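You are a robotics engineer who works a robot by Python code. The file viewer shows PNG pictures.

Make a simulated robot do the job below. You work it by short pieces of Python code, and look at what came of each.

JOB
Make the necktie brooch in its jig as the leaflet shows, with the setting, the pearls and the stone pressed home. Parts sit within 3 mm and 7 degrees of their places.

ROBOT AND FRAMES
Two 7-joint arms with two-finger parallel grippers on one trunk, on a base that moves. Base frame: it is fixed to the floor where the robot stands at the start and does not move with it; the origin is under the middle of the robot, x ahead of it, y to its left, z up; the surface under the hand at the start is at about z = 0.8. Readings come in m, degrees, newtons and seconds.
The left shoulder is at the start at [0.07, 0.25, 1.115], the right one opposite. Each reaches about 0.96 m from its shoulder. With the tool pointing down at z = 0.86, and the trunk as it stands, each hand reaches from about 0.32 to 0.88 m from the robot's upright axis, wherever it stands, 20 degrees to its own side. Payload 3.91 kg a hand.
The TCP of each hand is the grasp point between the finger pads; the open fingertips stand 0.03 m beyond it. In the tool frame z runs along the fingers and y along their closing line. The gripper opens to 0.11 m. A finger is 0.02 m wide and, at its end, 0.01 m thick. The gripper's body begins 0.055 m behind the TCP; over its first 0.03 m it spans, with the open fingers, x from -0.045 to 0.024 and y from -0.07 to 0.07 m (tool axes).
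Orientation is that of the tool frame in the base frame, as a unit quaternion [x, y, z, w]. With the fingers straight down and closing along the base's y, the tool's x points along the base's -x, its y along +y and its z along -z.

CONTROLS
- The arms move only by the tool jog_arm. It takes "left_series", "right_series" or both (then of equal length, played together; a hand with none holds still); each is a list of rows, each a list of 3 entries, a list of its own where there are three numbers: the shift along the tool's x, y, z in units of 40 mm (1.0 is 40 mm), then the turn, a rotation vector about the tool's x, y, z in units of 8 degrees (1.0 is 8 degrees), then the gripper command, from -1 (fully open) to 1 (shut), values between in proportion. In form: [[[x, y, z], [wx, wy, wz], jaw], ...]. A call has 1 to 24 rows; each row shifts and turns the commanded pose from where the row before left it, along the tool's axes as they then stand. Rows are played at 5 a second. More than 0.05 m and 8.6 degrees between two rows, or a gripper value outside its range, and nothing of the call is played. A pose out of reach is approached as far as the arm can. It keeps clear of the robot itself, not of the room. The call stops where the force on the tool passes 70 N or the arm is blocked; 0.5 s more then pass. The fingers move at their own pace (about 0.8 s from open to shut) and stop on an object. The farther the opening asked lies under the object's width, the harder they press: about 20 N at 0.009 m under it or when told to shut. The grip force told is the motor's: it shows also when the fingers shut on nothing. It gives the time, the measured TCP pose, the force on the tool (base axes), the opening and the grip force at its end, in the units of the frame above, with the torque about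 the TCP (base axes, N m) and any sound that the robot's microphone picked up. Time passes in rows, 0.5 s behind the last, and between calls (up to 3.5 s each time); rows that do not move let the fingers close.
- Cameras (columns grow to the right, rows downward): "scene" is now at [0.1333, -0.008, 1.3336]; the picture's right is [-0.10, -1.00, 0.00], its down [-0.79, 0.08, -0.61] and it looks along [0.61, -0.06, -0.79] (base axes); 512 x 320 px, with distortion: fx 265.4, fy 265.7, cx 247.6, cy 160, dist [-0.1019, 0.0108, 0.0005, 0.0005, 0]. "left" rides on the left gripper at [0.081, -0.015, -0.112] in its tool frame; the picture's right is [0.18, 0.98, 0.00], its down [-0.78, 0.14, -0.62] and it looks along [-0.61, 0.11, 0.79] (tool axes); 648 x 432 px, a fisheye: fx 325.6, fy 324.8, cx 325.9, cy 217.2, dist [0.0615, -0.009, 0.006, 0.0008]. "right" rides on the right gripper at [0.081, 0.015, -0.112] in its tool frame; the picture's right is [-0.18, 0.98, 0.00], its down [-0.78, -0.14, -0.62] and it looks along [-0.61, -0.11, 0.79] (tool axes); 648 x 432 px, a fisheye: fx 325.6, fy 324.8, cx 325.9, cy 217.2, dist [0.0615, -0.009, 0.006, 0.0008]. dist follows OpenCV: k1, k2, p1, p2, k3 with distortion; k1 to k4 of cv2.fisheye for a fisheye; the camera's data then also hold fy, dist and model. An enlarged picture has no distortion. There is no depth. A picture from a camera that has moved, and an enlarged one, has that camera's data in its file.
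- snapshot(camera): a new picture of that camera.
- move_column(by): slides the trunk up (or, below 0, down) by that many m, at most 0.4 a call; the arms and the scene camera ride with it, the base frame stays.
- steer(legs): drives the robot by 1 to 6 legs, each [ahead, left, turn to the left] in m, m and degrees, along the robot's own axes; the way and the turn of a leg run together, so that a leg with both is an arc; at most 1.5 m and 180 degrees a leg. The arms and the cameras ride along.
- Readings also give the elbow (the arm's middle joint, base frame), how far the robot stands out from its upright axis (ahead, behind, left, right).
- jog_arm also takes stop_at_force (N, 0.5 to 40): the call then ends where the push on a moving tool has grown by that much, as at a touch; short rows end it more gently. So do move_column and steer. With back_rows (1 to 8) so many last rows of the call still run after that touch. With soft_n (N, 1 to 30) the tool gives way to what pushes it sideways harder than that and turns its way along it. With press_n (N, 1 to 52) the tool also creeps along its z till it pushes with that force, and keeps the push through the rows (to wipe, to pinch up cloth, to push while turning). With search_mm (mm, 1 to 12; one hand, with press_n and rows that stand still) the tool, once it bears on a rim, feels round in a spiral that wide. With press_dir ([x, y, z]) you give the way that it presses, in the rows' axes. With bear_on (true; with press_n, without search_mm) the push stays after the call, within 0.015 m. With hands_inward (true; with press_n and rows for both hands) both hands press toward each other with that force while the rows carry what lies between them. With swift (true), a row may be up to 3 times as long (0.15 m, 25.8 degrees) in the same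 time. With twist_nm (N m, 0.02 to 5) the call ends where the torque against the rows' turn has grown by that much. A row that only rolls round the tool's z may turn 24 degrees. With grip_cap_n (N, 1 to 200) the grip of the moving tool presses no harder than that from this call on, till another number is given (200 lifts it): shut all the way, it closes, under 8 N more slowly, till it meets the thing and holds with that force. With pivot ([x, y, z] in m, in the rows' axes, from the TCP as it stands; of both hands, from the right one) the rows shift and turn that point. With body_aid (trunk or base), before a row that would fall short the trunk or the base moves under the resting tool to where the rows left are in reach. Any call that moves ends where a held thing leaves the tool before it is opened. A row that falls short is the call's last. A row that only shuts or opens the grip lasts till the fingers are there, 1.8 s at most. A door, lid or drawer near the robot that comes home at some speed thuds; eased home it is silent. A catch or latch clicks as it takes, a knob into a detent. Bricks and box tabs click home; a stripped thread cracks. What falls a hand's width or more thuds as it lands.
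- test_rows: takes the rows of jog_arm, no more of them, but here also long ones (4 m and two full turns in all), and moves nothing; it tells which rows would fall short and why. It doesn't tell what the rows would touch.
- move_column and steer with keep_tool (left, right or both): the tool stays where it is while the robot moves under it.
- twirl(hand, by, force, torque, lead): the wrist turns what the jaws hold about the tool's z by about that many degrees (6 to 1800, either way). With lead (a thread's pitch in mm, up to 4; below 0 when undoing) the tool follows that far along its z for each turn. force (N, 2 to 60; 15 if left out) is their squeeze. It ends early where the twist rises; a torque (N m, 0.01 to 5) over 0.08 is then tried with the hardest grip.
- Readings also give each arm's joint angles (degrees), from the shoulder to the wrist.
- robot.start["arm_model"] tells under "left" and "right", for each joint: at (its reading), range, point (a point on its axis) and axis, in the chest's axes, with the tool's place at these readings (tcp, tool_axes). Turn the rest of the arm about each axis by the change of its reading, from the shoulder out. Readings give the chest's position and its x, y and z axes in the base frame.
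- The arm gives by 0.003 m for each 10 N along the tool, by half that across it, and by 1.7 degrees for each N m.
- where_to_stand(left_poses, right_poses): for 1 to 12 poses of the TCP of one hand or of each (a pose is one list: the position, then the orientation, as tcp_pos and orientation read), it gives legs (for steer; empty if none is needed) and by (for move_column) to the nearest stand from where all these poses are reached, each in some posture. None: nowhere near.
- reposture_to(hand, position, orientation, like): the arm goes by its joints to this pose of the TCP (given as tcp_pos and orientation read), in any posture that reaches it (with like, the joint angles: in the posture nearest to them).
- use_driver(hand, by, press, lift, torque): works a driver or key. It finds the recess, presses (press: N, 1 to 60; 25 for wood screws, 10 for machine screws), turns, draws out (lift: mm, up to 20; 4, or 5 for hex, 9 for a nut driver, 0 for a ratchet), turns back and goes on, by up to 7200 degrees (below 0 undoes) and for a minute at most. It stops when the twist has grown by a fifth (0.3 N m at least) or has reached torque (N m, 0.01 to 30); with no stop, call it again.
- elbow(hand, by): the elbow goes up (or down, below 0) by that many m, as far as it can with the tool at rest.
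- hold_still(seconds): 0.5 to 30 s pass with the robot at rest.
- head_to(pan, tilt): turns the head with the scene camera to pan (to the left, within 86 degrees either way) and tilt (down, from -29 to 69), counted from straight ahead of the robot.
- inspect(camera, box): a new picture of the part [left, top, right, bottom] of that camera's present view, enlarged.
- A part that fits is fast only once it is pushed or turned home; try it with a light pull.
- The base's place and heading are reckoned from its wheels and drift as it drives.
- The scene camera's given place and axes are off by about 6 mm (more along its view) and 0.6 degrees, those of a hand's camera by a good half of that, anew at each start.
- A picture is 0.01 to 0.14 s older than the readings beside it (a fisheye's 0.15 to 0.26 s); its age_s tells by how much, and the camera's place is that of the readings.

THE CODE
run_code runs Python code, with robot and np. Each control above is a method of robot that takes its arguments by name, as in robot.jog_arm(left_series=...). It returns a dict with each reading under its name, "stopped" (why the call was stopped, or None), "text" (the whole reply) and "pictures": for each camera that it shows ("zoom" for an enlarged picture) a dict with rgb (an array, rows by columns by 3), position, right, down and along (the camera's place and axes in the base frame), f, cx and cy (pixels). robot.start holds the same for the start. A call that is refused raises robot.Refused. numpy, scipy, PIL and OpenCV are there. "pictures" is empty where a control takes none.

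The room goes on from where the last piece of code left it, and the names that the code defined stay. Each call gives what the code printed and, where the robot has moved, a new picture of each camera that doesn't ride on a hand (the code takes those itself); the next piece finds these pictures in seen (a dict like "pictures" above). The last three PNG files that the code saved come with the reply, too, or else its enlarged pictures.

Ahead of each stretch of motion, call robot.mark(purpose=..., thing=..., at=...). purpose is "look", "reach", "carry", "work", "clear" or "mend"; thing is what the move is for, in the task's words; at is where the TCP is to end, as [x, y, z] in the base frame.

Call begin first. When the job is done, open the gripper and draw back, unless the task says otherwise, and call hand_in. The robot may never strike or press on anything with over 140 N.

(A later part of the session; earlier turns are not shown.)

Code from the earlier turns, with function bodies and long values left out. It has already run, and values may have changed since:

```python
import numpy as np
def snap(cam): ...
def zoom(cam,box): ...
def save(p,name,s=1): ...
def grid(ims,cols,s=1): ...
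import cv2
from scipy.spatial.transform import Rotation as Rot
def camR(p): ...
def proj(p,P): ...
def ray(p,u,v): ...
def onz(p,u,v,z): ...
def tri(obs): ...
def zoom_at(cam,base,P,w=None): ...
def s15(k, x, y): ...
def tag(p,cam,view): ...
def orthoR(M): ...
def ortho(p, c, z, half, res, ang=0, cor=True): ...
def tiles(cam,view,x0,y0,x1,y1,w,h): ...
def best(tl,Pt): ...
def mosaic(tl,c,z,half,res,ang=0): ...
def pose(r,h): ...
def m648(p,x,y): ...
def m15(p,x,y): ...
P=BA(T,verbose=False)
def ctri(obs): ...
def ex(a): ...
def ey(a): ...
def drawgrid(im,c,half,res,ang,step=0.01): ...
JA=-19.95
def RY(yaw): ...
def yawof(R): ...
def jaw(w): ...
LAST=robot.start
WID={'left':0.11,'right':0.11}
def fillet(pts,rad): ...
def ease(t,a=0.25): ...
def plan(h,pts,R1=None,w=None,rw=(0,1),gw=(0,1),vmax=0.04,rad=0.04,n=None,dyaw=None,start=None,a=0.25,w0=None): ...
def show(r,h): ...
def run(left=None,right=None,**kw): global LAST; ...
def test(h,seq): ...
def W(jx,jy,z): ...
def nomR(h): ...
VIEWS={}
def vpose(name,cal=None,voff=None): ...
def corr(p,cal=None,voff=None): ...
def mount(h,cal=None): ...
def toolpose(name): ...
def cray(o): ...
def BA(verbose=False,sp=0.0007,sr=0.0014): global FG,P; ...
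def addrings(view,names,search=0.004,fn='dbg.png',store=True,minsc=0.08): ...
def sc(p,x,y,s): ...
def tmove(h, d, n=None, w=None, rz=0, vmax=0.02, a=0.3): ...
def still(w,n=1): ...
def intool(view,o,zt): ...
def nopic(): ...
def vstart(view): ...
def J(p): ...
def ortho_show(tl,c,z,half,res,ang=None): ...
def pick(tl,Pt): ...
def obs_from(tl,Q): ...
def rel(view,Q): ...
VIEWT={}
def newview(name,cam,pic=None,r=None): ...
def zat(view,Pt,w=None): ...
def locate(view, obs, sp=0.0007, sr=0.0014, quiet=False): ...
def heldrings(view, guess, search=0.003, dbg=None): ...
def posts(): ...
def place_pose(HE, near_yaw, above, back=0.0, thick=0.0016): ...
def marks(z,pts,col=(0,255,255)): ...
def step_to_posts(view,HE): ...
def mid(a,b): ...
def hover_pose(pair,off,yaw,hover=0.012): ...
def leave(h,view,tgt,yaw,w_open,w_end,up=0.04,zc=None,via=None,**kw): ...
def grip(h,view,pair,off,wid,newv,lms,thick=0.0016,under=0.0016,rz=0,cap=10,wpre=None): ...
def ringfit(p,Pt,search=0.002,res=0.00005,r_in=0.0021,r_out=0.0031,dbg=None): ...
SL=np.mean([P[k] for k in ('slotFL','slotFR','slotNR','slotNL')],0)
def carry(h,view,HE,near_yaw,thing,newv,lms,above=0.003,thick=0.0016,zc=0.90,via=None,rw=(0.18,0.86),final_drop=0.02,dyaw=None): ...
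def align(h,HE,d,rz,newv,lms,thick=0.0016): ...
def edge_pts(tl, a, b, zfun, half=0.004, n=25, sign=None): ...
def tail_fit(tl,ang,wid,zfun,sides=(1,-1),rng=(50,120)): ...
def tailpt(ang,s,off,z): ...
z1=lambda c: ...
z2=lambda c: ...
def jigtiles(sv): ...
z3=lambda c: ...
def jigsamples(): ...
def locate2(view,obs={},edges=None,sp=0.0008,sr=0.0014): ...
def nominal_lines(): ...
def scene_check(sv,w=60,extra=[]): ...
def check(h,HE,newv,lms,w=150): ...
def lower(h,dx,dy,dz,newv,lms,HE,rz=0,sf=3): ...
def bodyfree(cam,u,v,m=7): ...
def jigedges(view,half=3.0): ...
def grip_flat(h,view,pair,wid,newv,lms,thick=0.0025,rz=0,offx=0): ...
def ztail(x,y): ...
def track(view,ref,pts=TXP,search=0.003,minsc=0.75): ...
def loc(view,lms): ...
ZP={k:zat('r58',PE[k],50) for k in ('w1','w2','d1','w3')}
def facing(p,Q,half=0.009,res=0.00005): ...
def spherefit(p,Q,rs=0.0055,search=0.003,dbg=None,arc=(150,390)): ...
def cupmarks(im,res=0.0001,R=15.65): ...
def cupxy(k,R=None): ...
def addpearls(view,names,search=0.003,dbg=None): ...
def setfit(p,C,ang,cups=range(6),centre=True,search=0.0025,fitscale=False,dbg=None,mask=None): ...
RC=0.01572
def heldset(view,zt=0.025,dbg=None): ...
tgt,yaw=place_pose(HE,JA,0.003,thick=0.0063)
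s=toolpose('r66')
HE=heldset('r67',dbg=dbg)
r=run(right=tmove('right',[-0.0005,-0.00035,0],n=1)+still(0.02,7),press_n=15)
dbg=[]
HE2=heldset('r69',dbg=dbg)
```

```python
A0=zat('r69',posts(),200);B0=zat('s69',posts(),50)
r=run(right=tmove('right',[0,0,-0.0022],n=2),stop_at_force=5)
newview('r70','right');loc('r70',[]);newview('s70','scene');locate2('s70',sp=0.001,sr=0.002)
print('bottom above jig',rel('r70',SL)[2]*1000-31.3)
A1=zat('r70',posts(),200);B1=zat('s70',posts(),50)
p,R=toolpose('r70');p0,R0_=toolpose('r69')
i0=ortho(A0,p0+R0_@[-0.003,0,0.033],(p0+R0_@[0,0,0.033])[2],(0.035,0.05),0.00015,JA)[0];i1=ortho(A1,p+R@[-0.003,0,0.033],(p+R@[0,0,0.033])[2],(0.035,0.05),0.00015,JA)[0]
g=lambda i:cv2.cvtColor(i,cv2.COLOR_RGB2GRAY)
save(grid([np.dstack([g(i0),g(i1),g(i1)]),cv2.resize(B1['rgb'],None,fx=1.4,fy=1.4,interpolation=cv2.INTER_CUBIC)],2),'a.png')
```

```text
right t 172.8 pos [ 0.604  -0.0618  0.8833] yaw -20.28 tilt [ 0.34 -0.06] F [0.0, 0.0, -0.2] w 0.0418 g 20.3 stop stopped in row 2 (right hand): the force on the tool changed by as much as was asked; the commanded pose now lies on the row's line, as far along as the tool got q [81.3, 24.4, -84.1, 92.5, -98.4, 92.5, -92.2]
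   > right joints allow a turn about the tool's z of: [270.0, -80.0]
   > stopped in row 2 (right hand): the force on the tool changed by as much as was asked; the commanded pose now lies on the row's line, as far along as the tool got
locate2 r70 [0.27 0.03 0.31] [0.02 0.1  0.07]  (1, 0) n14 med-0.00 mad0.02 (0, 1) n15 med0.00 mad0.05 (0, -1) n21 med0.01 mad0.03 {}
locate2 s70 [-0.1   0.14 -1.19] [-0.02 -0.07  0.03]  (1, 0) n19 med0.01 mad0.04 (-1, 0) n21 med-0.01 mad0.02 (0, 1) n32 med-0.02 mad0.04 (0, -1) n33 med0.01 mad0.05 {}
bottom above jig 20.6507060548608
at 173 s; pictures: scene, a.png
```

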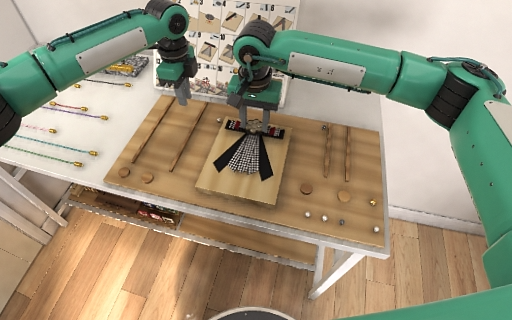

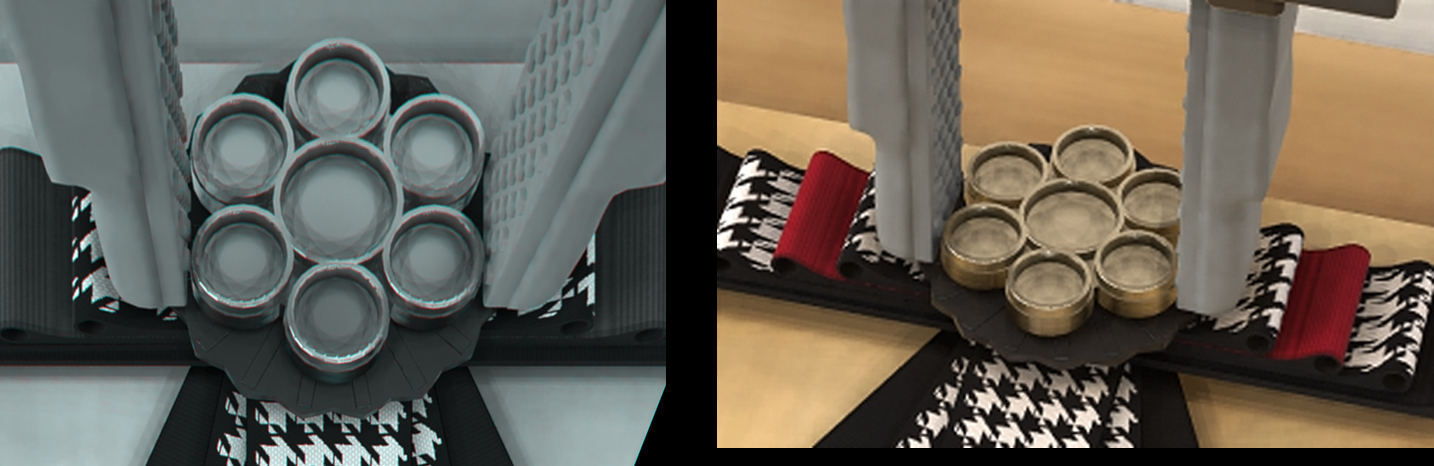

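```python
r=run(right=tmove('right',[0,0,-0.002],n=2),stop_at_force=4)
newview('r71','right');loc('r71',[]);newview('s71','scene');locate2('s71',sp=0.001,sr=0.002)
print('bottom above jig',rel('r71',SL)[2]*1000-31.3)
A2=zat('r71',posts(),200);B2=zat('s71',posts(),50)
def tool_ortho(A,view):
    p,R=toolpose(view);return ortho(A,p+R@[-0.003,0,0.033],(p+R@[0,0,0.033])[2],(0.035,0.05),0.00015,yawof(R))[0]
i0=tool_ortho(A1,'r70');i1=tool_ortho(A2,'r71')
j0=ortho(B1,posts(),0.85,(0.035,0.055),0.00015,JA)[0];j1=ortho(B2,posts(),0.85,(0.035,0.055),0.00015,JA)[0]
save(grid([np.dstack([g(i0),g(i1),g(i1)]),np.dstack([g(j0),g(j1),g(j1)])],2),'a.png')
```

```text
right t 173.5 pos [ 0.6052 -0.0623  0.8844] yaw -20.28 tilt [ 0.34 -0.06] F [0.5, -0.1, -0.3] w 0.0418 g 20.4 stop None q [81.4, 24.4, -84.0, 92.6, -98.2, 92.6, -92.1]
   > right joints allow a turn about the tool's z of: [270.0, -80.0]
locate2 r71 [-0.09 -0.2  -0.55] [0.02 0.1  0.06]  (1, 0) n13 med0.00 mad0.03 (0, 1) n15 med-0.01 mad0.01 (0, -1) n21 med-0.01 mad0.03 {}
locate2 s71 [-0.03  0.1  -1.04] [-0.01 -0.06  0.03]  (1, 0) n19 med-0.01 mad0.04 (-1, 0) n21 med-0.02 mad0.02 (0, 1) n32 med-0.01 mad0.04 (0, -1) n33 med0.01 mad0.06 {}
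bottom above jig 21.720005246073594
at 174 s; pictures: scene, a.png
```

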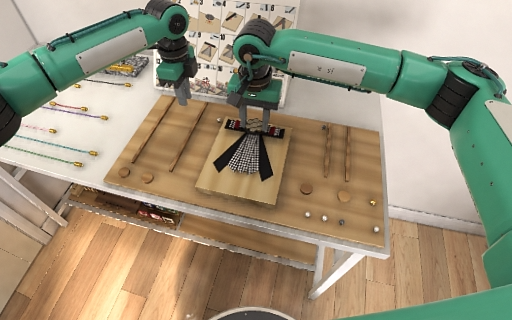

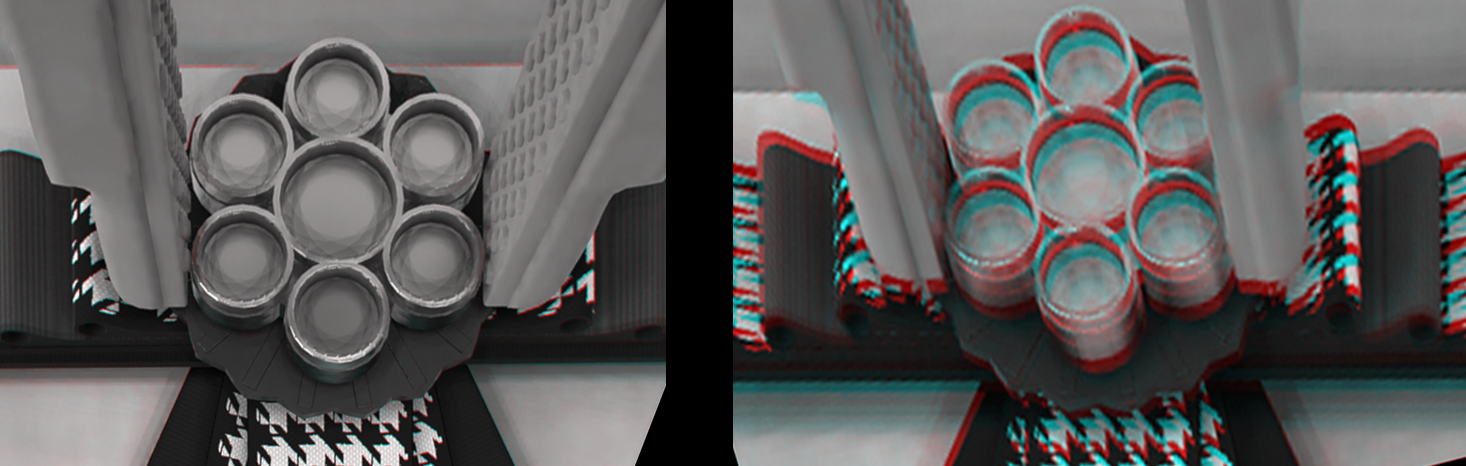

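```python
r=run(right=tmove('right',[0.0003,0,0.0024],n=2),stop_at_force=2)
newview('r72','right');loc('r72',[]);print('bottom above jig',rel('r72',SL)[2]*1000-31.3)
HE2=heldset('r72');p,R=toolpose('r72');print('setting at',J(p+R@HE2.mean(0)))
def pearl_hover(k,yaw,offx=0,hov=0.012): return P[k]+RY(yaw)@np.array([-offx,0,0])+[0,0,0.030+hov]
tr=pearl_hover('w1',JA);tl_=pearl_hover('w4',JA-90)
robot.mark(purpose='reach',thing='white pearl',at=(tl_-[0,0,0.0145]).tolist())
rr=leave('right','r72',tr,JA,0.046,0.017,up=0.03,zc=0.912);n=len(rr);print(n)
ll=still(WID['left'],n-7)+plan('left',[tl_+[0,0,0.04],tl_],JA-90,w=0.017,n=7,rad=0.035)
r=run(left=ll,right=rr)
zs,crop,top=scene_check('s73')
dbg=[];C0=W(0,0.8,SL[2]+0.0265);ZSs=zat('s73',C0,60);Q,a,s_,obS=setfit(ZSs,C0,JA,dbg=dbg);print(J(Q),a)
newview('l73','left');newview('r73','right')
save(grid([top,dbg[0]],2),'b.png');save(grid([VIEWS['l73']['pic']['rgb'],VIEWS['r73']['pic']['rgb']],2),'a.png')
```

```text
right t 174.8 pos [ 0.6038 -0.0639  0.8833] yaw -20.28 tilt [ 0.34 -0.06] F [-0.5, 0.1, -0.5] w 0.0418 g 20.2 stop stopped in row 2 (right hand): the force on the tool changed by as much as was asked; the commanded pose now lies on the row's line, as far along as the tool got q [81.3, 24.4, -84.1, 92.5, -98.4, 92.5, -92.2]
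   > right joints allow a turn about the tool's z of: [270.0, -80.0]
   > stopped in row 2 (right hand): the force on the tool changed by as much as was asked; the commanded pose now lies on the row's line, as far along as the tool got
locate2 r72 [ 0.34  0.53 -0.11] [0.01 0.04 0.13]  (1, 0) n13 med0.00 mad0.02 (0, 1) n15 med0.00 mad0.01 (0, -1) n20 med0.00 mad0.02 {}
bottom above jig 20.665931270264355
setting in hand [-3.1663 -0.0608 25.    ] yaw 0.07 scale 0.0060
setting at [ 0.7542 -0.1837 26.969 ]
12
left t 177.7 pos [0.6758 0.0261 0.8601] yaw -110.04 tilt [0.12 0.23] F [0.1, 0.4, 0.4] w 0.0174 g 0.0 stop None q [83.6, 14.4, -89.4, 72.6, 84.1, -87.2, -51.5]
   > left joints allow a turn about the tool's z of: [120.0, -220.0]
   > right joints allow a turn about the tool's z of: [250.0, -100.0]
right t 177.7 pos [ 0.3732 -0.1518  0.8597] yaw -19.81 tilt [-0.23  0.04] F [0.3, 0.3, -0.8] w 0.0171 g 0.1 stop None q [75.0, 45.6, -86.8, 136.7, -102.8, 92.3, -69.7]
   > left joints allow a turn about the tool's z of: [120.0, -220.0]
   > right joints allow a turn about the tool's z of: [250.0, -100.0]
locate2 s73 [ 0.03  0.43 -1.18] [-0.04 -0.06  0.02]  (1, 0) n25 med-0.00 mad0.05 (-1, 0) n20 med-0.02 mad0.02 (0, 1) n32 med0.00 mad0.06 (0, -1) n33 med0.02 mad0.06 {}
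[ 1.6187  0.6684 26.5   ] -20.25144324618279
at 178 s; pictures: scene, b.png, a.png
```

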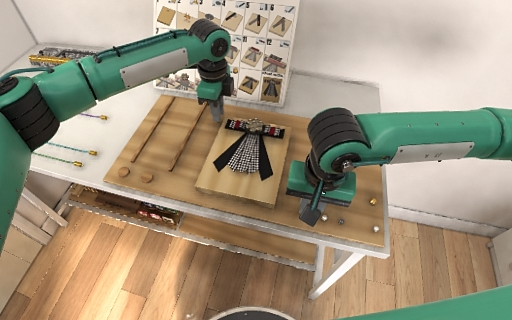

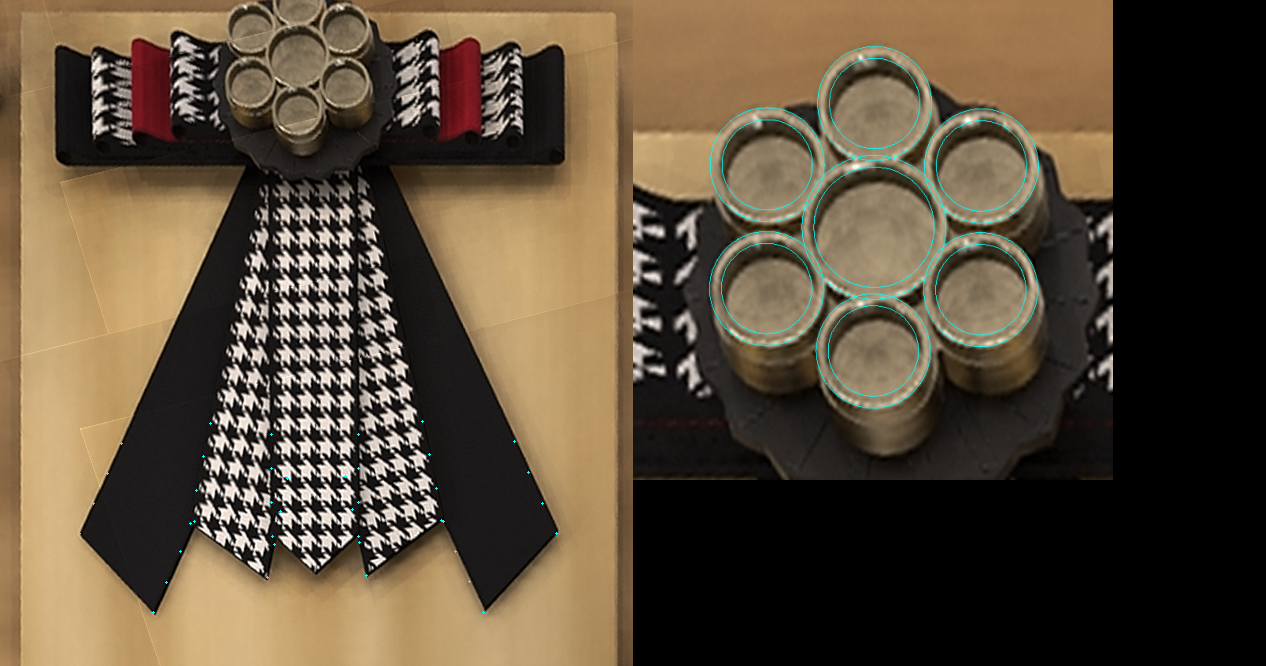

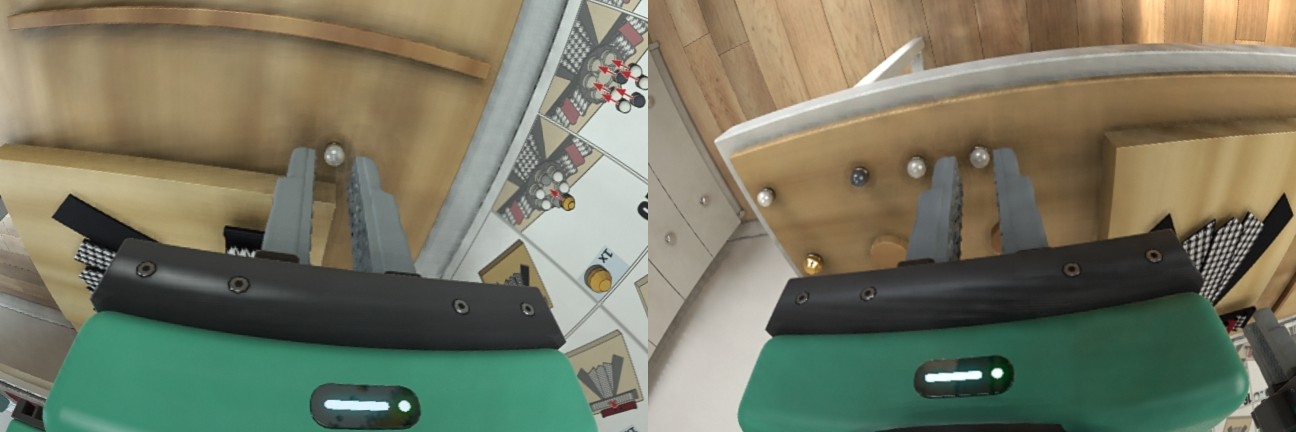

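```python
def sphere_tool(view,guess,dark=False,search=0.003,dbg=None,arc=(150,390)):
    p,R=toolpose(view);Q=p+R@np.array(guess);z=zat(view,Q,55)
    o,r_,Q2=spherefit(z,Q,rs=0.0051 if dark else 0.0053,search=search,dbg=dbg,arc=arc);c=intool(view,o,guess[2])
    print('sphere',(c*1000).round(2),'r %.3f'%(r_*1000));return c,z
dbg=[];o=addpearls('l73',['w4'],dbg=dbg);locate('l73',o);print(rel('l73',P['w4'])*1000)
locate2('l73',o);d=rel('l73',P['w4']);print(d*1000)
c,z=sphere_tool('l73',d,dbg=dbg)
def grip_pearl(h,c,newv,offx=0,zc=0.0278,dark=False):
    dz=c[2]-zc
    rows=tmove(h,[c[0]-offx,c[1],dz*0.3],n=1)+tmove(h,[0,0,dz*0.7],n=2)+still(0.0,1)
    run(**{h:rows},grip_cap_n=25);newview(newv,h)
    dbg=[];c2,z=sphere_tool(newv,[offx,0,zc],dark=dark,dbg=dbg)
    return c2,z
if np.linalg.norm(c[:2])<0.004:
    c2,z2_=grip_pearl('left',c,'l74')
    newview('s74','scene');zs=zat('s74',P['w4'],50)
    save(grid([dbg[1],z2_['rgb'],zs['rgb']],3),'a.png')
```

```text
locate l73 [ 0.57 -0.3   0.12] [-0.01 -0.02  0.01] res mm {'w4': 0.02}
[ 1.3881  1.2942 43.0111]
locate2 l73 [ 1.18 -0.56 -0.9 ] [0.   0.01 0.1 ]  (1, 0) n5 med-0.04 mad0.01 (0, 1) n26 med-0.01 mad0.02 {'w4': 0.75}
[ 1.386   0.5968 41.9803]
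sphere [ 1.92  1.16 41.98] r 5.245
left t 179.2 pos [0.6778 0.0267 0.8466] yaw -109.95 tilt [-0.15 -0.38] F [-0.1, -0.6, -0.8] w 0.0098 g 19.6 stop None q [82.5, 14.4, -89.5, 71.8, 83.5, -86.2, -52.4]
   > left joints allow a turn about the tool's z of: [120.0, -230.0]
sphere [ 0.55 -0.27 27.8 ] r 5.084
at 179 s; pictures: scene, a.png
```

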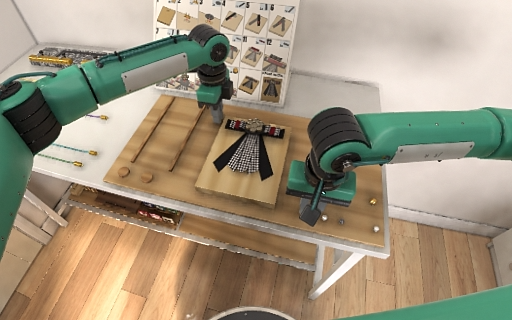

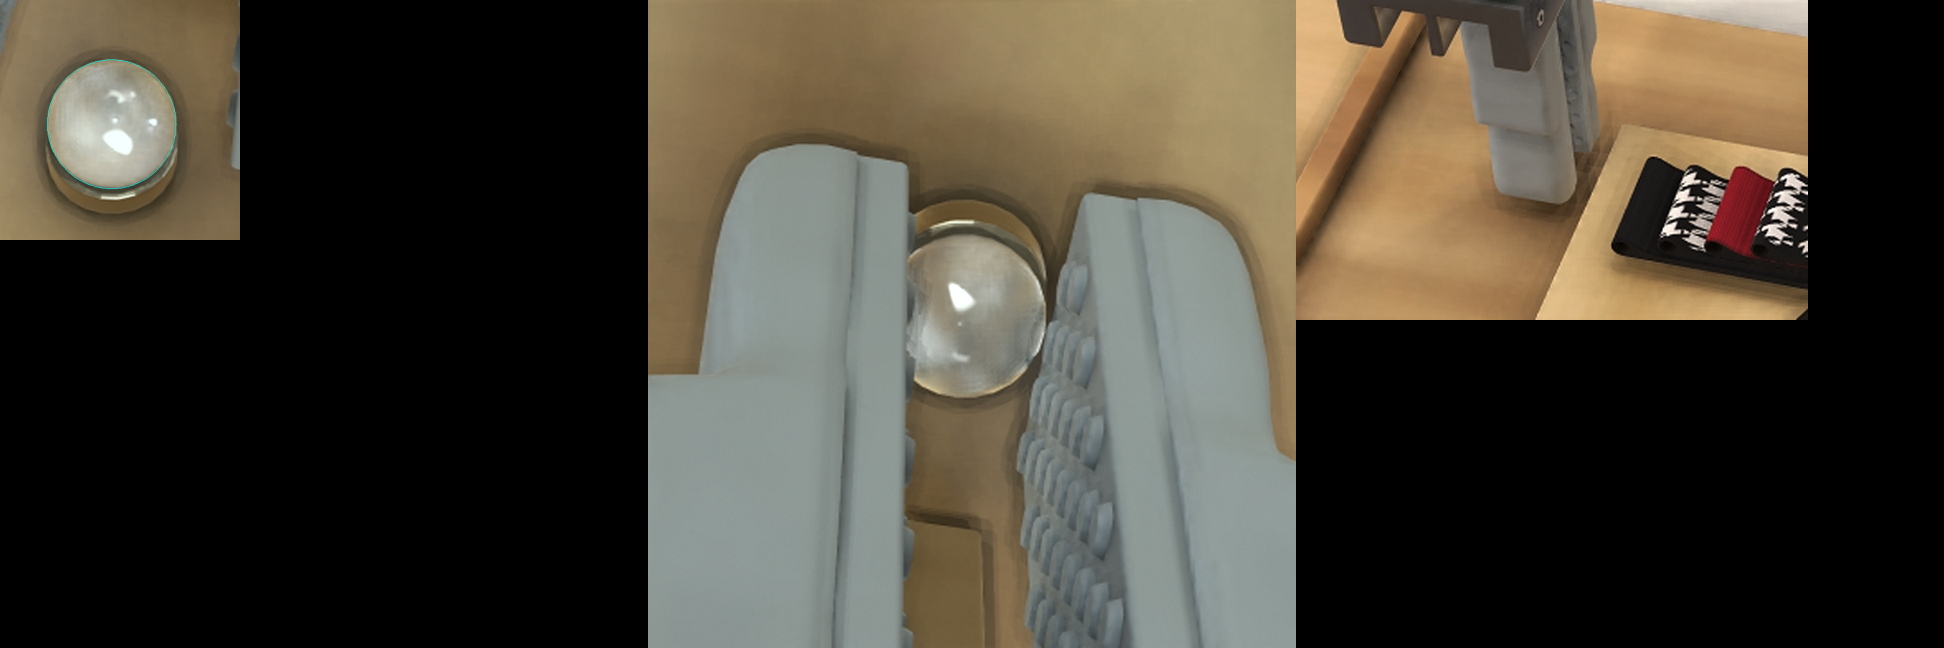

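```python
def circ(c,r,R=np.eye(3),n=60): 
    t=np.linspace(0,2*np.pi,n,endpoint=False);return c+(np.stack([np.cos(t),np.sin(t),0*t],1)*r)@R.T
def dots(im,z,pts,col=(0,255,255),s=1):
    for u,v in proj(corr(z),pts):
        if abs(u)<4000 and abs(v)<4000:cv2.circle(im,(int(round((u+.5)*s-.5)),int(round((v+.5)*s-.5))),1,col,-1)
    return im
def pearl_pts(view,c,z,rs=0.0053,rf=0.0055,hb=0.0075,hf=0.0036):
    p,R=toolpose(view);Q=p+R@c;a=Q-corr(z)['position'];a/=np.linalg.norm(a);r_=np.cross(a,[0,0,1.]);r_/=np.linalg.norm(r_)
    return circ(Q,rs,np.array([r_,np.cross(a,r_),a]).T),circ(Q+R[:,2]*hb,rf,R),circ(Q+R[:,2]*(hb-hf),rf,R)
locate2('l74');p,R=toolpose('l74');print(p,rel('l74',P['w4'])*1000)
ims=[]
z=zat('l74',p+R@[0,0,0.03],45)
for c in ([0.0003,0,0.0282],):
    im=z['rgb'].copy()
    for pts,col in zip(pearl_pts('l74',np.array(c),z),((0,255,255),(255,0,0),(0,0,255))):dots(im,z,pts,col)
    ims.append(im)
# the free pearl w2 in the right camera, as a check of the model
o=addpearls('r73',['w1','w2','d1','w3']) if VIEWT['r73']==LAST['time'] else None
zq=ZP['w3'];im=zq['rgb'].copy();p2,R2=toolpose('r58')
for pts,col in zip(pearl_pts('r58',R2.T@(P['w3']-p2),zq),((0,255,255),(255,0,0),(0,0,255))):dots(im,zq,pts,col)
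save(grid(ims+[im],2),'a.png')
```

```text
locate2 l74 [ 0.15  0.43 -0.36] [0.02 0.   0.01]  (0, 1) n24 med-0.00 mad0.01 {}
[0.6777 0.0274 0.8463] [-0.8933 -0.3572 29.055 ]
at 179 s; pictures: a.png
```

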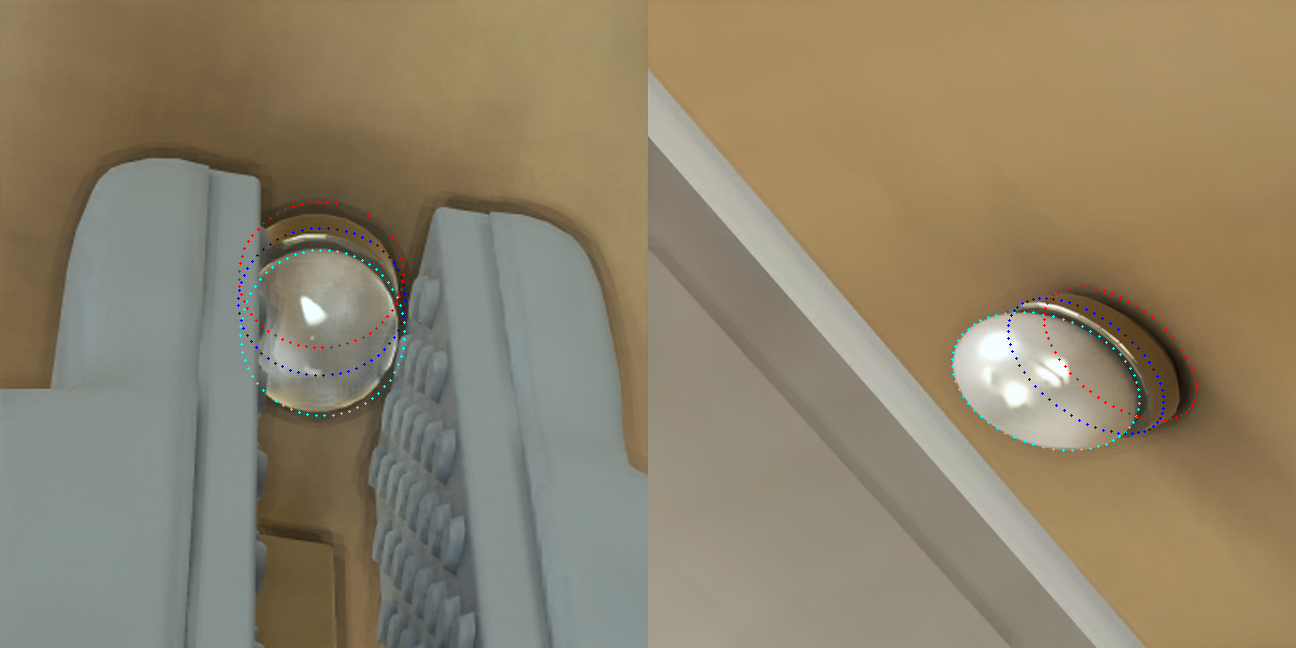

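```python
SC=W(0.9,0.5,SL[2]+0.027);SA=JA-0.25
def cup(k): return SC+(RC*ex(SA+60*k) if k<6 else 0)
HB=0.0072
def carry_pearl(h,view,c,k,yaw,thing,newv,above=0.003,zc=0.915):
    R=RY(yaw);tgt=cup(k)-R@(np.array(c)+[0,0,HB])+[0,0,above]
    robot.mark(purpose='carry',thing=thing,at=(tgt-[0,0,0.006]).tolist())
    s=toolpose(view)
    run(**{h:plan(h,[np.r_[s[0][:2],zc],np.r_[tgt[:2],zc+0.002],tgt],yaw,start=s,vmax=0.034,rad=0.028,rw=(0.2,0.85))})
    newview(newv,h)
PC=np.array([0.0001,0,0.0287])
carry_pearl('left','l74',PC,1,JA-90,'white pearl','l75')
locate2('l75');newview('s75','scene');locate2('s75',sp=0.001,sr=0.002)
z=zat('l75',SC,150);zs=zat('s75',SC,50)
im=z['rgb'].copy()
for k in range(7):dots(im,z,circ(cup(k),0.0065+(k==6)*0.0019))
im2=cv2.resize(zs['rgb'],None,fx=1.5,fy=1.5,interpolation=cv2.INTER_CUBIC)
for k in range(7):dots(im2,zs,circ(cup(k),0.0065+(k==6)*0.0019,n=24),s=1.5)
save(grid([im,im2],2),'a.png');print(rel('l75',cup(1))*1000)
```

```text
left t 181.1 pos [ 0.6197 -0.056   0.8955] yaw -109.79 tilt [-0.01  0.41] F [-0.5, 0.9, 0.9] w 0.0098 g 20.4 stop None q [84.8, 7.7, -87.3, 77.4, 84.3, -90.9, -40.4]
   > left joints allow a turn about the tool's z of: [130.0, -210.0]
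locate2 l75 [ 0.27 -0.1   0.08] [-0.   -0.01 -0.01]  (1, 0) n13 med0.00 mad0.02 {}
locate2 s75 [ 0.3   0.45 -0.85] [-0.05 -0.02  0.04]  (1, 0) n17 med-0.02 mad0.04 (-1, 0) n21 med-0.01 mad0.02 (0, 1) n32 med0.01 mad0.04 (0, -1) n33 med-0.00 mad0.07 {}
[ 0.4735 -0.8038 37.5045]
at 181 s; pictures: scene, a.png
```

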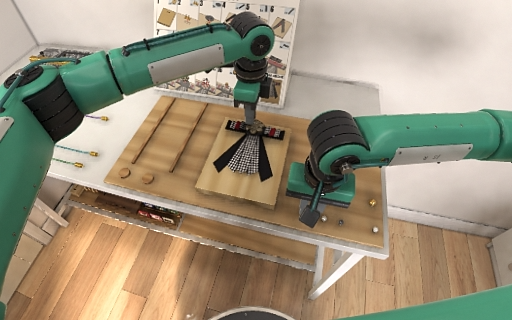

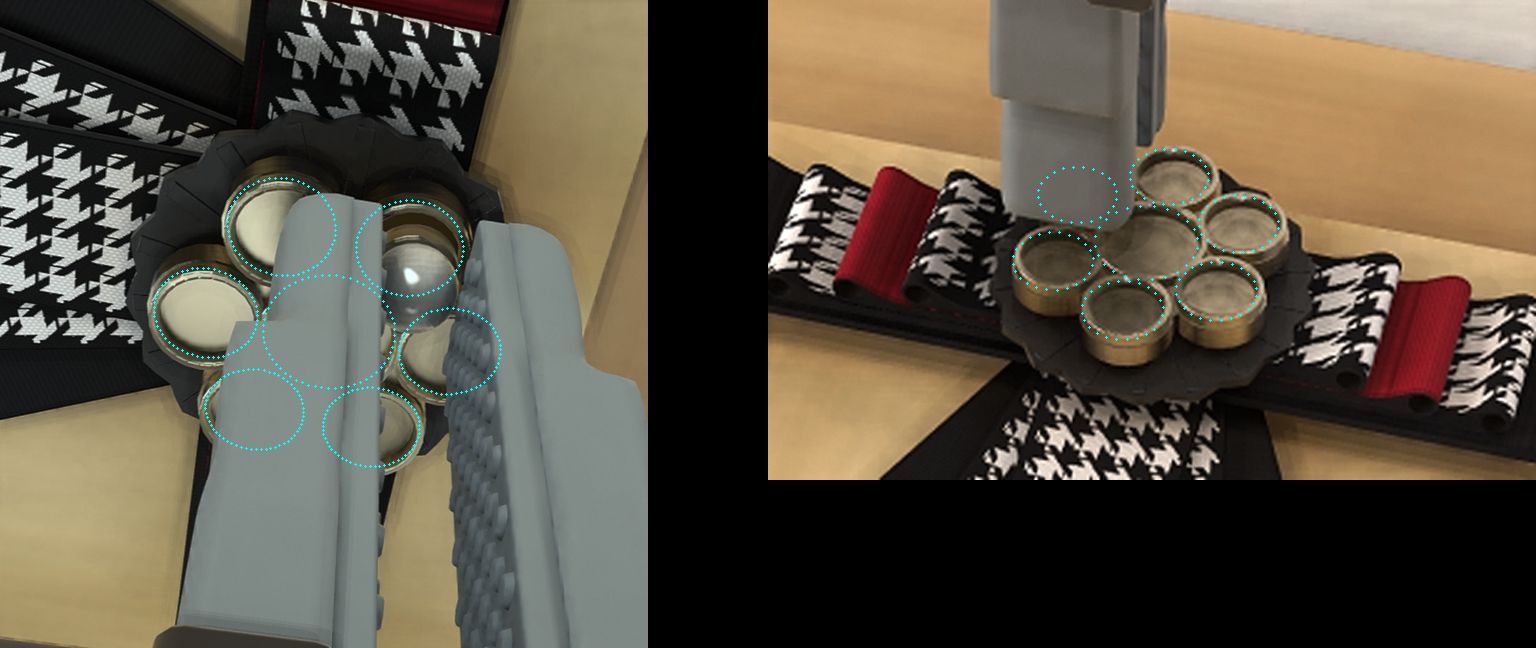

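```python
SEATED=[]
def occl_mask(view,C,ang,pearl=None,prad=0.0058):
    p,R=toolpose(view);h=VIEWS[view]['cam'];t,_=mount(h);w=VIEWS[view]['w'];pc=vpose(view)[0]
    def near(a,b,c,r):
        u=b-a;s=np.clip((c-a)@u/(u@u),0,1);return np.linalg.norm(a+s*u-c)<r
    def mask(xy):
        Qw=C+xy[0]*ex(ang)+xy[1]*ey(ang);Q=R.T@(Qw-p)
        for zz in np.arange(-0.05,0.0305,0.002):
            q=t+(Q-t)*(zz-t[2])/(Q[2]-t[2])
            if abs(q[0])<0.0115 and w/2-0.001<abs(q[1])<w/2+(0.0115 if zz>0.004 else 0.0165):return False
        if pearl is not None and any(near(t,Q,pearl+[0,0,dz],prad+0.0007) for dz in (0,0.003,0.0055)):return False
        for k in SEATED:
            if near(pc,Qw,cup(k)+[0,0,0.0045],0.006):return False
        return True
    return mask
def cupfix(view,k,pearl,prad=0.0058,fn='a.png',hb=None):
    z=zat(view,SC,150);dbg=[];m=occl_mask(view,SC,SA,pearl,prad)
    Q,a,s_,ob=setfit(z,SC,SA,fitscale=True,mask=m,dbg=dbg)
    tg=Q+((1+s_)*RC*ex(a+60*k) if k<6 else 0);d=rel(view,tg)-pearl-[0,0,HB if hb is None else hb]
    print('setting',J(Q).round(2),'yaw %.2f scale %.4f'%(a,s_),'step',(d*1000).round(2))
    p,R=toolpose(view);z2_=zat(view,p+R@(pearl+[0,0,0.005]),60);im=z2_['rgb'].copy()
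    dots(im,z2_,circ(tg,0.0065+(k==6)*0.0019));
    for pts,col in zip(pearl_pts(view,pearl,z2_,rs=0.00525,rf=0.0053,hb=0.0066,hf=0.0033)[:2],((0,255,0),(255,0,0))):
        if k<6:dots(im,z2_,pts,col)
    save(grid([dbg[0],im[84:564]],2),fn)
    return d,ob
d,obL=cupfix('l75',1,PC)
X,res=ctri([obL,obS]);print(J(X),res*1000)
```

```text
setting [ 0.9  -0.33 27.  ] yaw -20.10 scale 0.0143 step [-0.25 -0.71  1.6 ]
[ 0.7279  0.2837 27.6477] [0.2236 0.2236]
at 181 s; pictures: a.png
```

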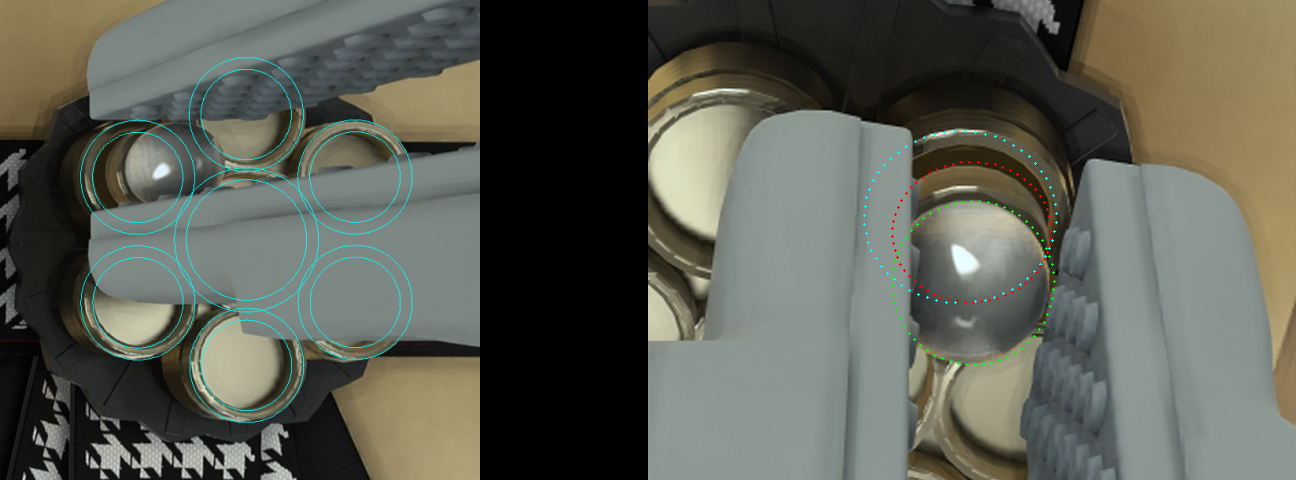

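```python
SC=W(0.75,0.3,SL[2]+0.0275)
robot.mark(purpose='work',thing='white pearl',at=(cup(1)+[0,0,0.033]).tolist())
run(left=tmove('left',[-0.0002,-0.0006,0.0],n=1)+tmove('left',[0,0,0.005],n=5,a=0.05),stop_at_force=2)
newview('l76','left');locate2('l76');d,ob=cupfix('l76',1,PC)
```

```text
left t 182.5 pos [ 0.6197 -0.0552  0.8932] yaw -109.79 tilt [-0.01  0.41] F [-1.1, 0.3, 0.9] w 0.0098 g 20.2 stop stopped in row 5 (left hand): the force on the tool changed by as much as was asked; the commanded pose now lies on the row's line, as far along as the tool got q [84.6, 7.8, -87.3, 77.5, 84.1, -90.9, -40.4]
   > left joints allow a turn about the tool's z of: [130.0, -210.0]
   > heard: snap
   > stopped in row 5 (left hand): the force on the tool changed by as much as was asked; the commanded pose now lies on the row's line, as far along as the tool got
locate2 l76 [ 0.51 -0.17  0.14] [-0.01 -0.02 -0.  ]  (1, 0) n13 med-0.01 mad0.00 {}
setting [ 0.66  0.34 27.5 ] yaw -20.09 scale 0.0120 step [-0.24 -0.47 -0.63]
at 183 s; pictures: scene, a.png
```

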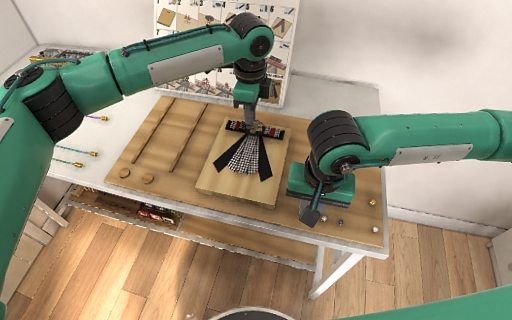

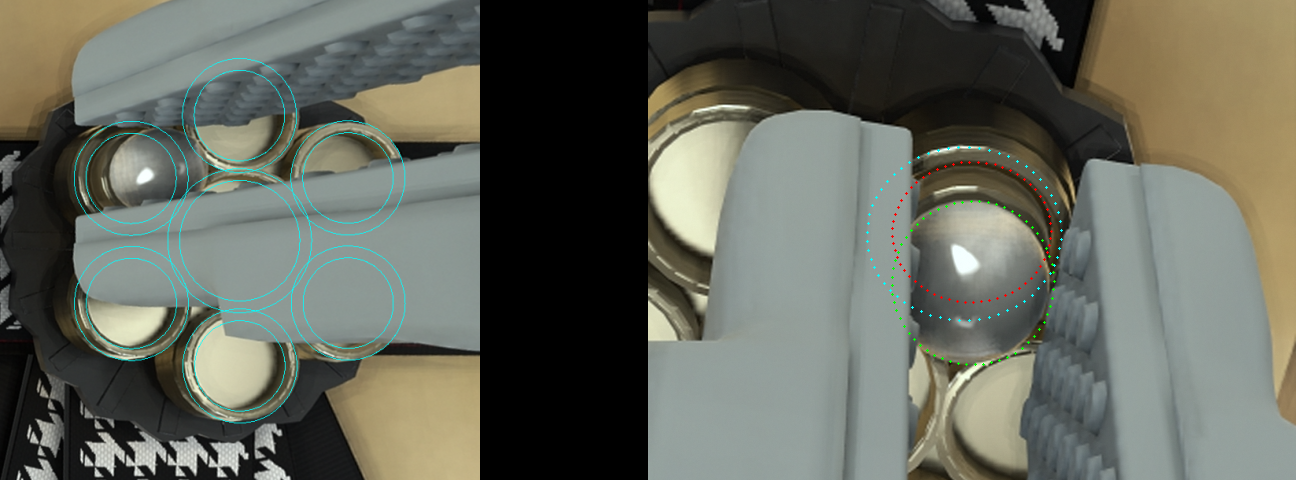

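```python
r=run(left=tmove('left',[-0.0001,-0.0003,0],n=1)+still(0,5),press_n=10)
print(r['left_ft_torque'])
newview('l77','left');locate2('l77');d,ob=cupfix('l77',1,PC)
```

```text
left t 183.9 pos [ 0.6183 -0.0548  0.8919] yaw -109.95 tilt [0.15 0.38] F [2.2, 0.3, 10.1] w 0.0098 g 19.9 stop None q [84.5, 7.9, -87.3, 77.7, 83.8, -90.7, -40.3]
   > left joints allow a turn about the tool's z of: [130.0, -210.0]
[0.0, -0.05, 0.01]
locate2 l77 [ 1.26 -0.29  0.24] [-0.02 -0.02  0.05]  (1, 0) n14 med0.01 mad0.03 {}
setting [ 0.62  0.57 27.5 ] yaw -19.82 scale 0.0045 step [ 0.26 -0.6  -1.86]
at 184 s; pictures: scene, a.png
```

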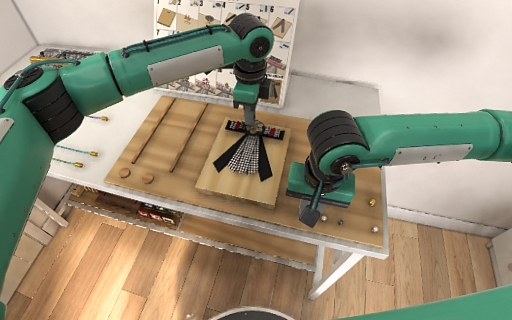

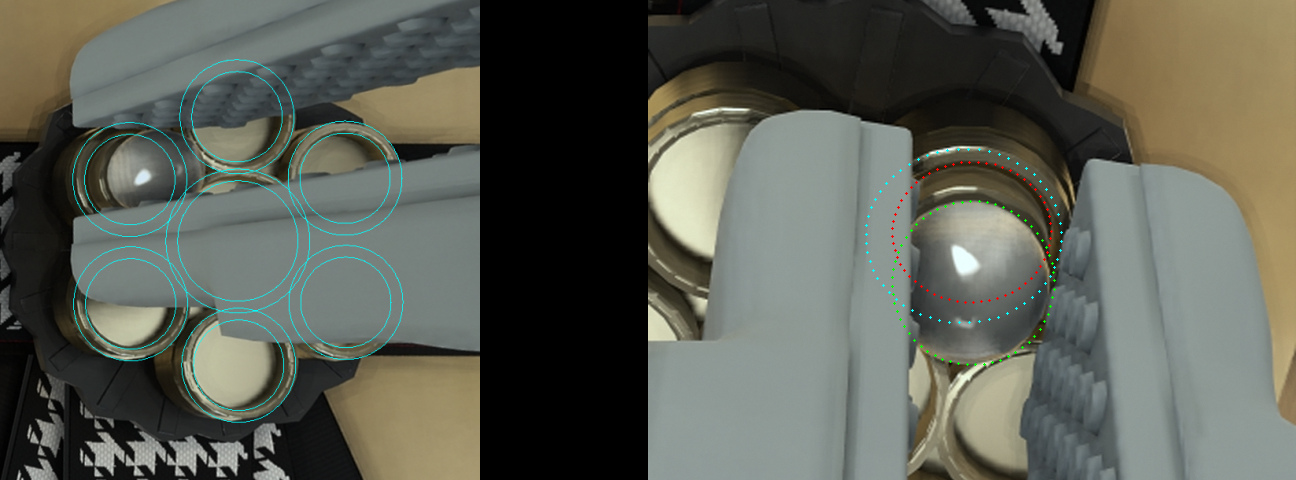

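```python
p,R=toolpose('l77');A1=zat('l77',p+R@[0,0,0.034],150)
r=run(left=tmove('left',[0,0,-0.0046],n=3))
newview('l78','left');locate2('l78');p2,R2=toolpose('l78');print('rise',(p2-p)*1000)
A2=zat('l78',p2+R2@[0,0,0.034],150)
def tool_ortho(A,view,zt=0.034):
    p,R=toolpose(view);return ortho(A,p+R@[0,0,zt],(p+R@[0,0,zt])[2],(0.03,0.04),0.00012,yawof(R))[0]
i0=tool_ortho(A1,'l77');i1=tool_ortho(A2,'l78')
save(np.dstack([g(i0),g(i1),g(i1)]),'a.png')
```

```text
left t 184.8 pos [ 0.6185 -0.0552  0.8922] yaw -109.79 tilt [0.06 0.32] F [0.8, 1.9, 3.7] w 0.0098 g 20.1 stop None q [84.5, 7.8, -87.2, 77.5, 84.0, -91.0, -40.4]
   > left joints allow a turn about the tool's z of: [130.0, -210.0]
locate2 l78 [ 1.41 -0.3   0.24] [-0.01 -0.03  0.01]  (1, 0) n14 med-0.01 mad0.00 {}
rise [-0.0388 -0.3029 -0.111 ]
at 185 s; pictures: scene, a.png
```

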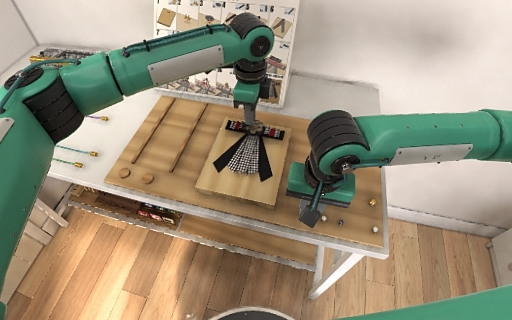

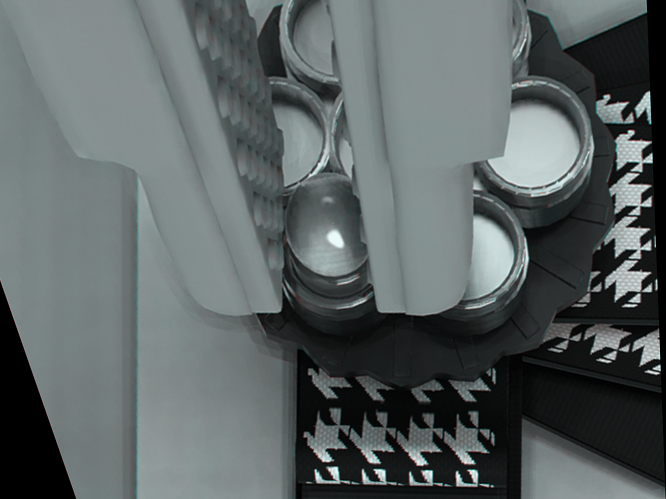

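```python
r=run(left=tmove('left',[0,0,-0.0038],n=3))
newview('l79','left');locate2('l79');p2,R2=toolpose('l79');print('rise',(p2-p)*1000)
A2=zat('l79',p2+R2@[0,0,0.034],150);i1=tool_ortho(A2,'l79')
save(np.dstack([g(i0),g(i1),g(i1)]),'a.png')
```

```text
left t 185.6 pos [ 0.6203 -0.0559  0.8956] yaw -109.95 tilt [0.06 0.32] F [-0.1, 0.8, 0.3] w 0.0098 g 20.8 stop None q [84.8, 7.9, -87.0, 77.8, 84.1, -91.3, -40.3]
   > left joints allow a turn about the tool's z of: [130.0, -210.0]
locate2 l79 [-0.14  0.05 -0.04] [-0.01  0.01  0.03]  (1, 0) n13 med0.01 mad0.03 {}
rise [-0.689  -0.3384  3.2855]
at 186 s; pictures: scene, a.png
```

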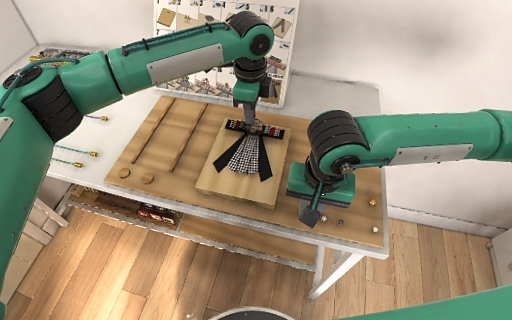

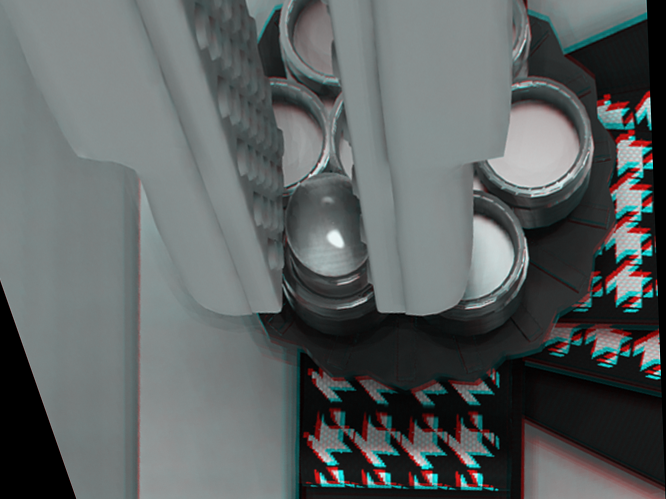

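```python
r=run(left=tmove('left',[0,0.0004,0.0052],n=4,a=0.05),stop_at_force=2)
newview('l80','left');locate2('l80');p2,R2=toolpose('l80');print('rise',(p2-p)*1000)
def would_see(h,pos,yaw,Q):
    t,Rm=mount(h);R=RY(yaw);q=dict(VIEWS['l80' if h=='left' else 'r73']['pic']);q['position']=pos+R@t;q['right'],q['down'],q['along']=(R@Rm).T
    return proj(q,Q)[0].round(0)
for jx,jy,zz,yaw in ((0,215,0.90,-20),(0,215,0.93,-20),(30,215,0.92,-40),(40,215,0.92,-55),(60,200,0.92,-65),(0,215,0.95,-35),(40,215,0.95,-50)):
    print(jx,jy,zz,yaw,would_see('left',W(jx,jy,zz),yaw,SC))
nopic()
```

```text
left t 187.0 pos [ 0.6191 -0.0556  0.8932] yaw -109.79 tilt [-0.04  0.25] F [-0.5, 0.1, 0.8] w 0.0098 g 20.3 stop stopped in row 4 (left hand): the force on the tool changed by as much as was asked; the commanded pose now lies on the row's line, as far along as the tool got q [84.5, 7.9, -87.1, 77.6, 83.9, -91.1, -40.4]
   > left joints allow a turn about the tool's z of: [130.0, -210.0]
   > stopped in row 4 (left hand): the force on the tool changed by as much as was asked; the commanded pose now lies on the row's line, as far along as the tool got
locate2 l80 [ 0.18 -0.07  0.05] [-0.   -0.01 -0.  ]  (1, 0) n13 med-0.01 mad0.00 {}
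rise [-0.1256 -0.0319  1.0078]
0 215 0.9 -20 [  1. 125.]
0 215 0.93 -20 [ 30. 107.]
30 215 0.92 -40 [ 40. 169.]
40 215 0.92 -55 [ 69. 218.]
60 200 0.92 -65 [ 86. 229.]
0 215 0.95 -35 [ 69. 162.]
40 215 0.95 -50 [ 76. 179.]
at 187 s; pictures: scene, x.png
```

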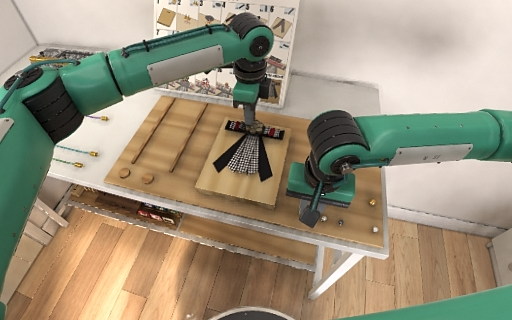

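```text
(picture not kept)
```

```python
tgt=W(40,215,0.92)
robot.mark(purpose='clear',thing='white pearl',at=tgt.tolist())
s=toolpose('l80');rows=still(0.016,1);WID['left']=0.016
rows+=plan('left',[s[0]+[0,0,0.035],tgt],-55,w=0.05,start=s,gw=(0.4,1),rw=(0.25,1),vmax=0.036,rad=0.022)
r=run(left=rows)
SEATED=[1]
def setting_scene(sv,lv=None):
    global SC,SA
    newview(sv,'scene');locate2(sv,sp=0.001,sr=0.002);zs=zat(sv,SC,50);pc=vpose(sv)[0];dbg=[]
    def mk(pc):
        def mask(xy):
            Qw=SC+xy[0]*ex(SA)+xy[1]*ey(SA)
            for k in SEATED:
                for dz in (0.002,0.005):
                    c=cup(k)+[0,0,dz];u=Qw-pc;s=np.clip((c-pc)@u/(u@u),0,1)
                    if np.linalg.norm(pc+s*u-c)<0.0057:return False
            return True
        return mask
    Q,a,s_,ob=setfit(zs,SC,SA,mask=mk(pc),dbg=dbg);print('scene: setting',J(Q).round(2),'yaw %.2f'%a)
    ims=[dbg[0]]
    if lv:
        newview(lv,'left');locate2(lv);zl_=zat(lv,SC,50);Q2,a2,_,ob2=setfit(zl_,SC,SA,mask=mk(vpose(lv)[0]),dbg=dbg);X,res=ctri([ob,ob2]);print('left:',J(Q2).round(2),'yaw %.2f'%a2,'tri',J(X).round(2),res*1000)
        ims.append(dbg[1])
        for k in SEATED:
            if k<6:
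                o=[spherefit(q,cup(k)+[0,0,0.005],rs=0.0052,search=0.002)[0] for q in (zs,zl_)];X2,res=ctri(o);print('ball',k,(J(X2)-J(X)-np.r_[cupxy(k)*1000,0]).round(2),(res*1000).round(2))
        ims.append(cv2.resize(zl_['rgb'],(480,480),interpolation=cv2.INTER_AREA))
    SC=Q;SA=a;return ims
ims=setting_scene('s81','l81');save(grid(ims,3),'a.png')
newview('r81','right');o=addpearls('r81',['w1','w2','d1','w3']);locate('r81',o);print(rel('r81',P['w1'])*1000)
```

```text
left t 189.7 pos [0.7158 0.1259 0.9207] yaw -55.13 tilt [ 0.04 -0.41] F [-0.1, 0.0, -0.2] w 0.0498 g 0.2 stop None q [84.7, 22.5, -82.1, 70.2, 83.3, -93.4, -7.9]
   > left joints allow a turn about the tool's z of: [160.0, -180.0]
locate2 s81 [-0.14  0.87 -1.07] [-0.08 -0.06  0.03]  (1, 0) n23 med-0.01 mad0.03 (-1, 0) n20 med-0.01 mad0.03 (0, 1) n32 med0.01 mad0.03 (0, -1) n33 med0.02 mad0.05 {}
scene: setting [ 0.09  0.37 27.5 ] yaw -19.98
locate2 l81 [ 1.04 -0.16 -0.46] [ 0.07 -0.11 -0.14]  (1, 0) n20 med-0.01 mad0.03 (0, 1) n24 med-0.00 mad0.02 (0, -1) n6 med0.00 mad0.02 {}
left: [ 0.26 -0.5  27.5 ] yaw -20.25 tri [ 0.02  0.25 27.85] [0.2 0.2]
ball 1 [-0.11 -0.28  5.31] [0.15 0.15]
locate r81 [ 0.37 -0.03 -0.83] [ 0.03 -0.01  0.02] res mm {'w1': 0.04, 'w2': 0.03, 'd1': 0.02, 'w3': 0.04}
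[-0.965   1.3459 42.0117]
at 190 s; pictures: scene, a.png
```

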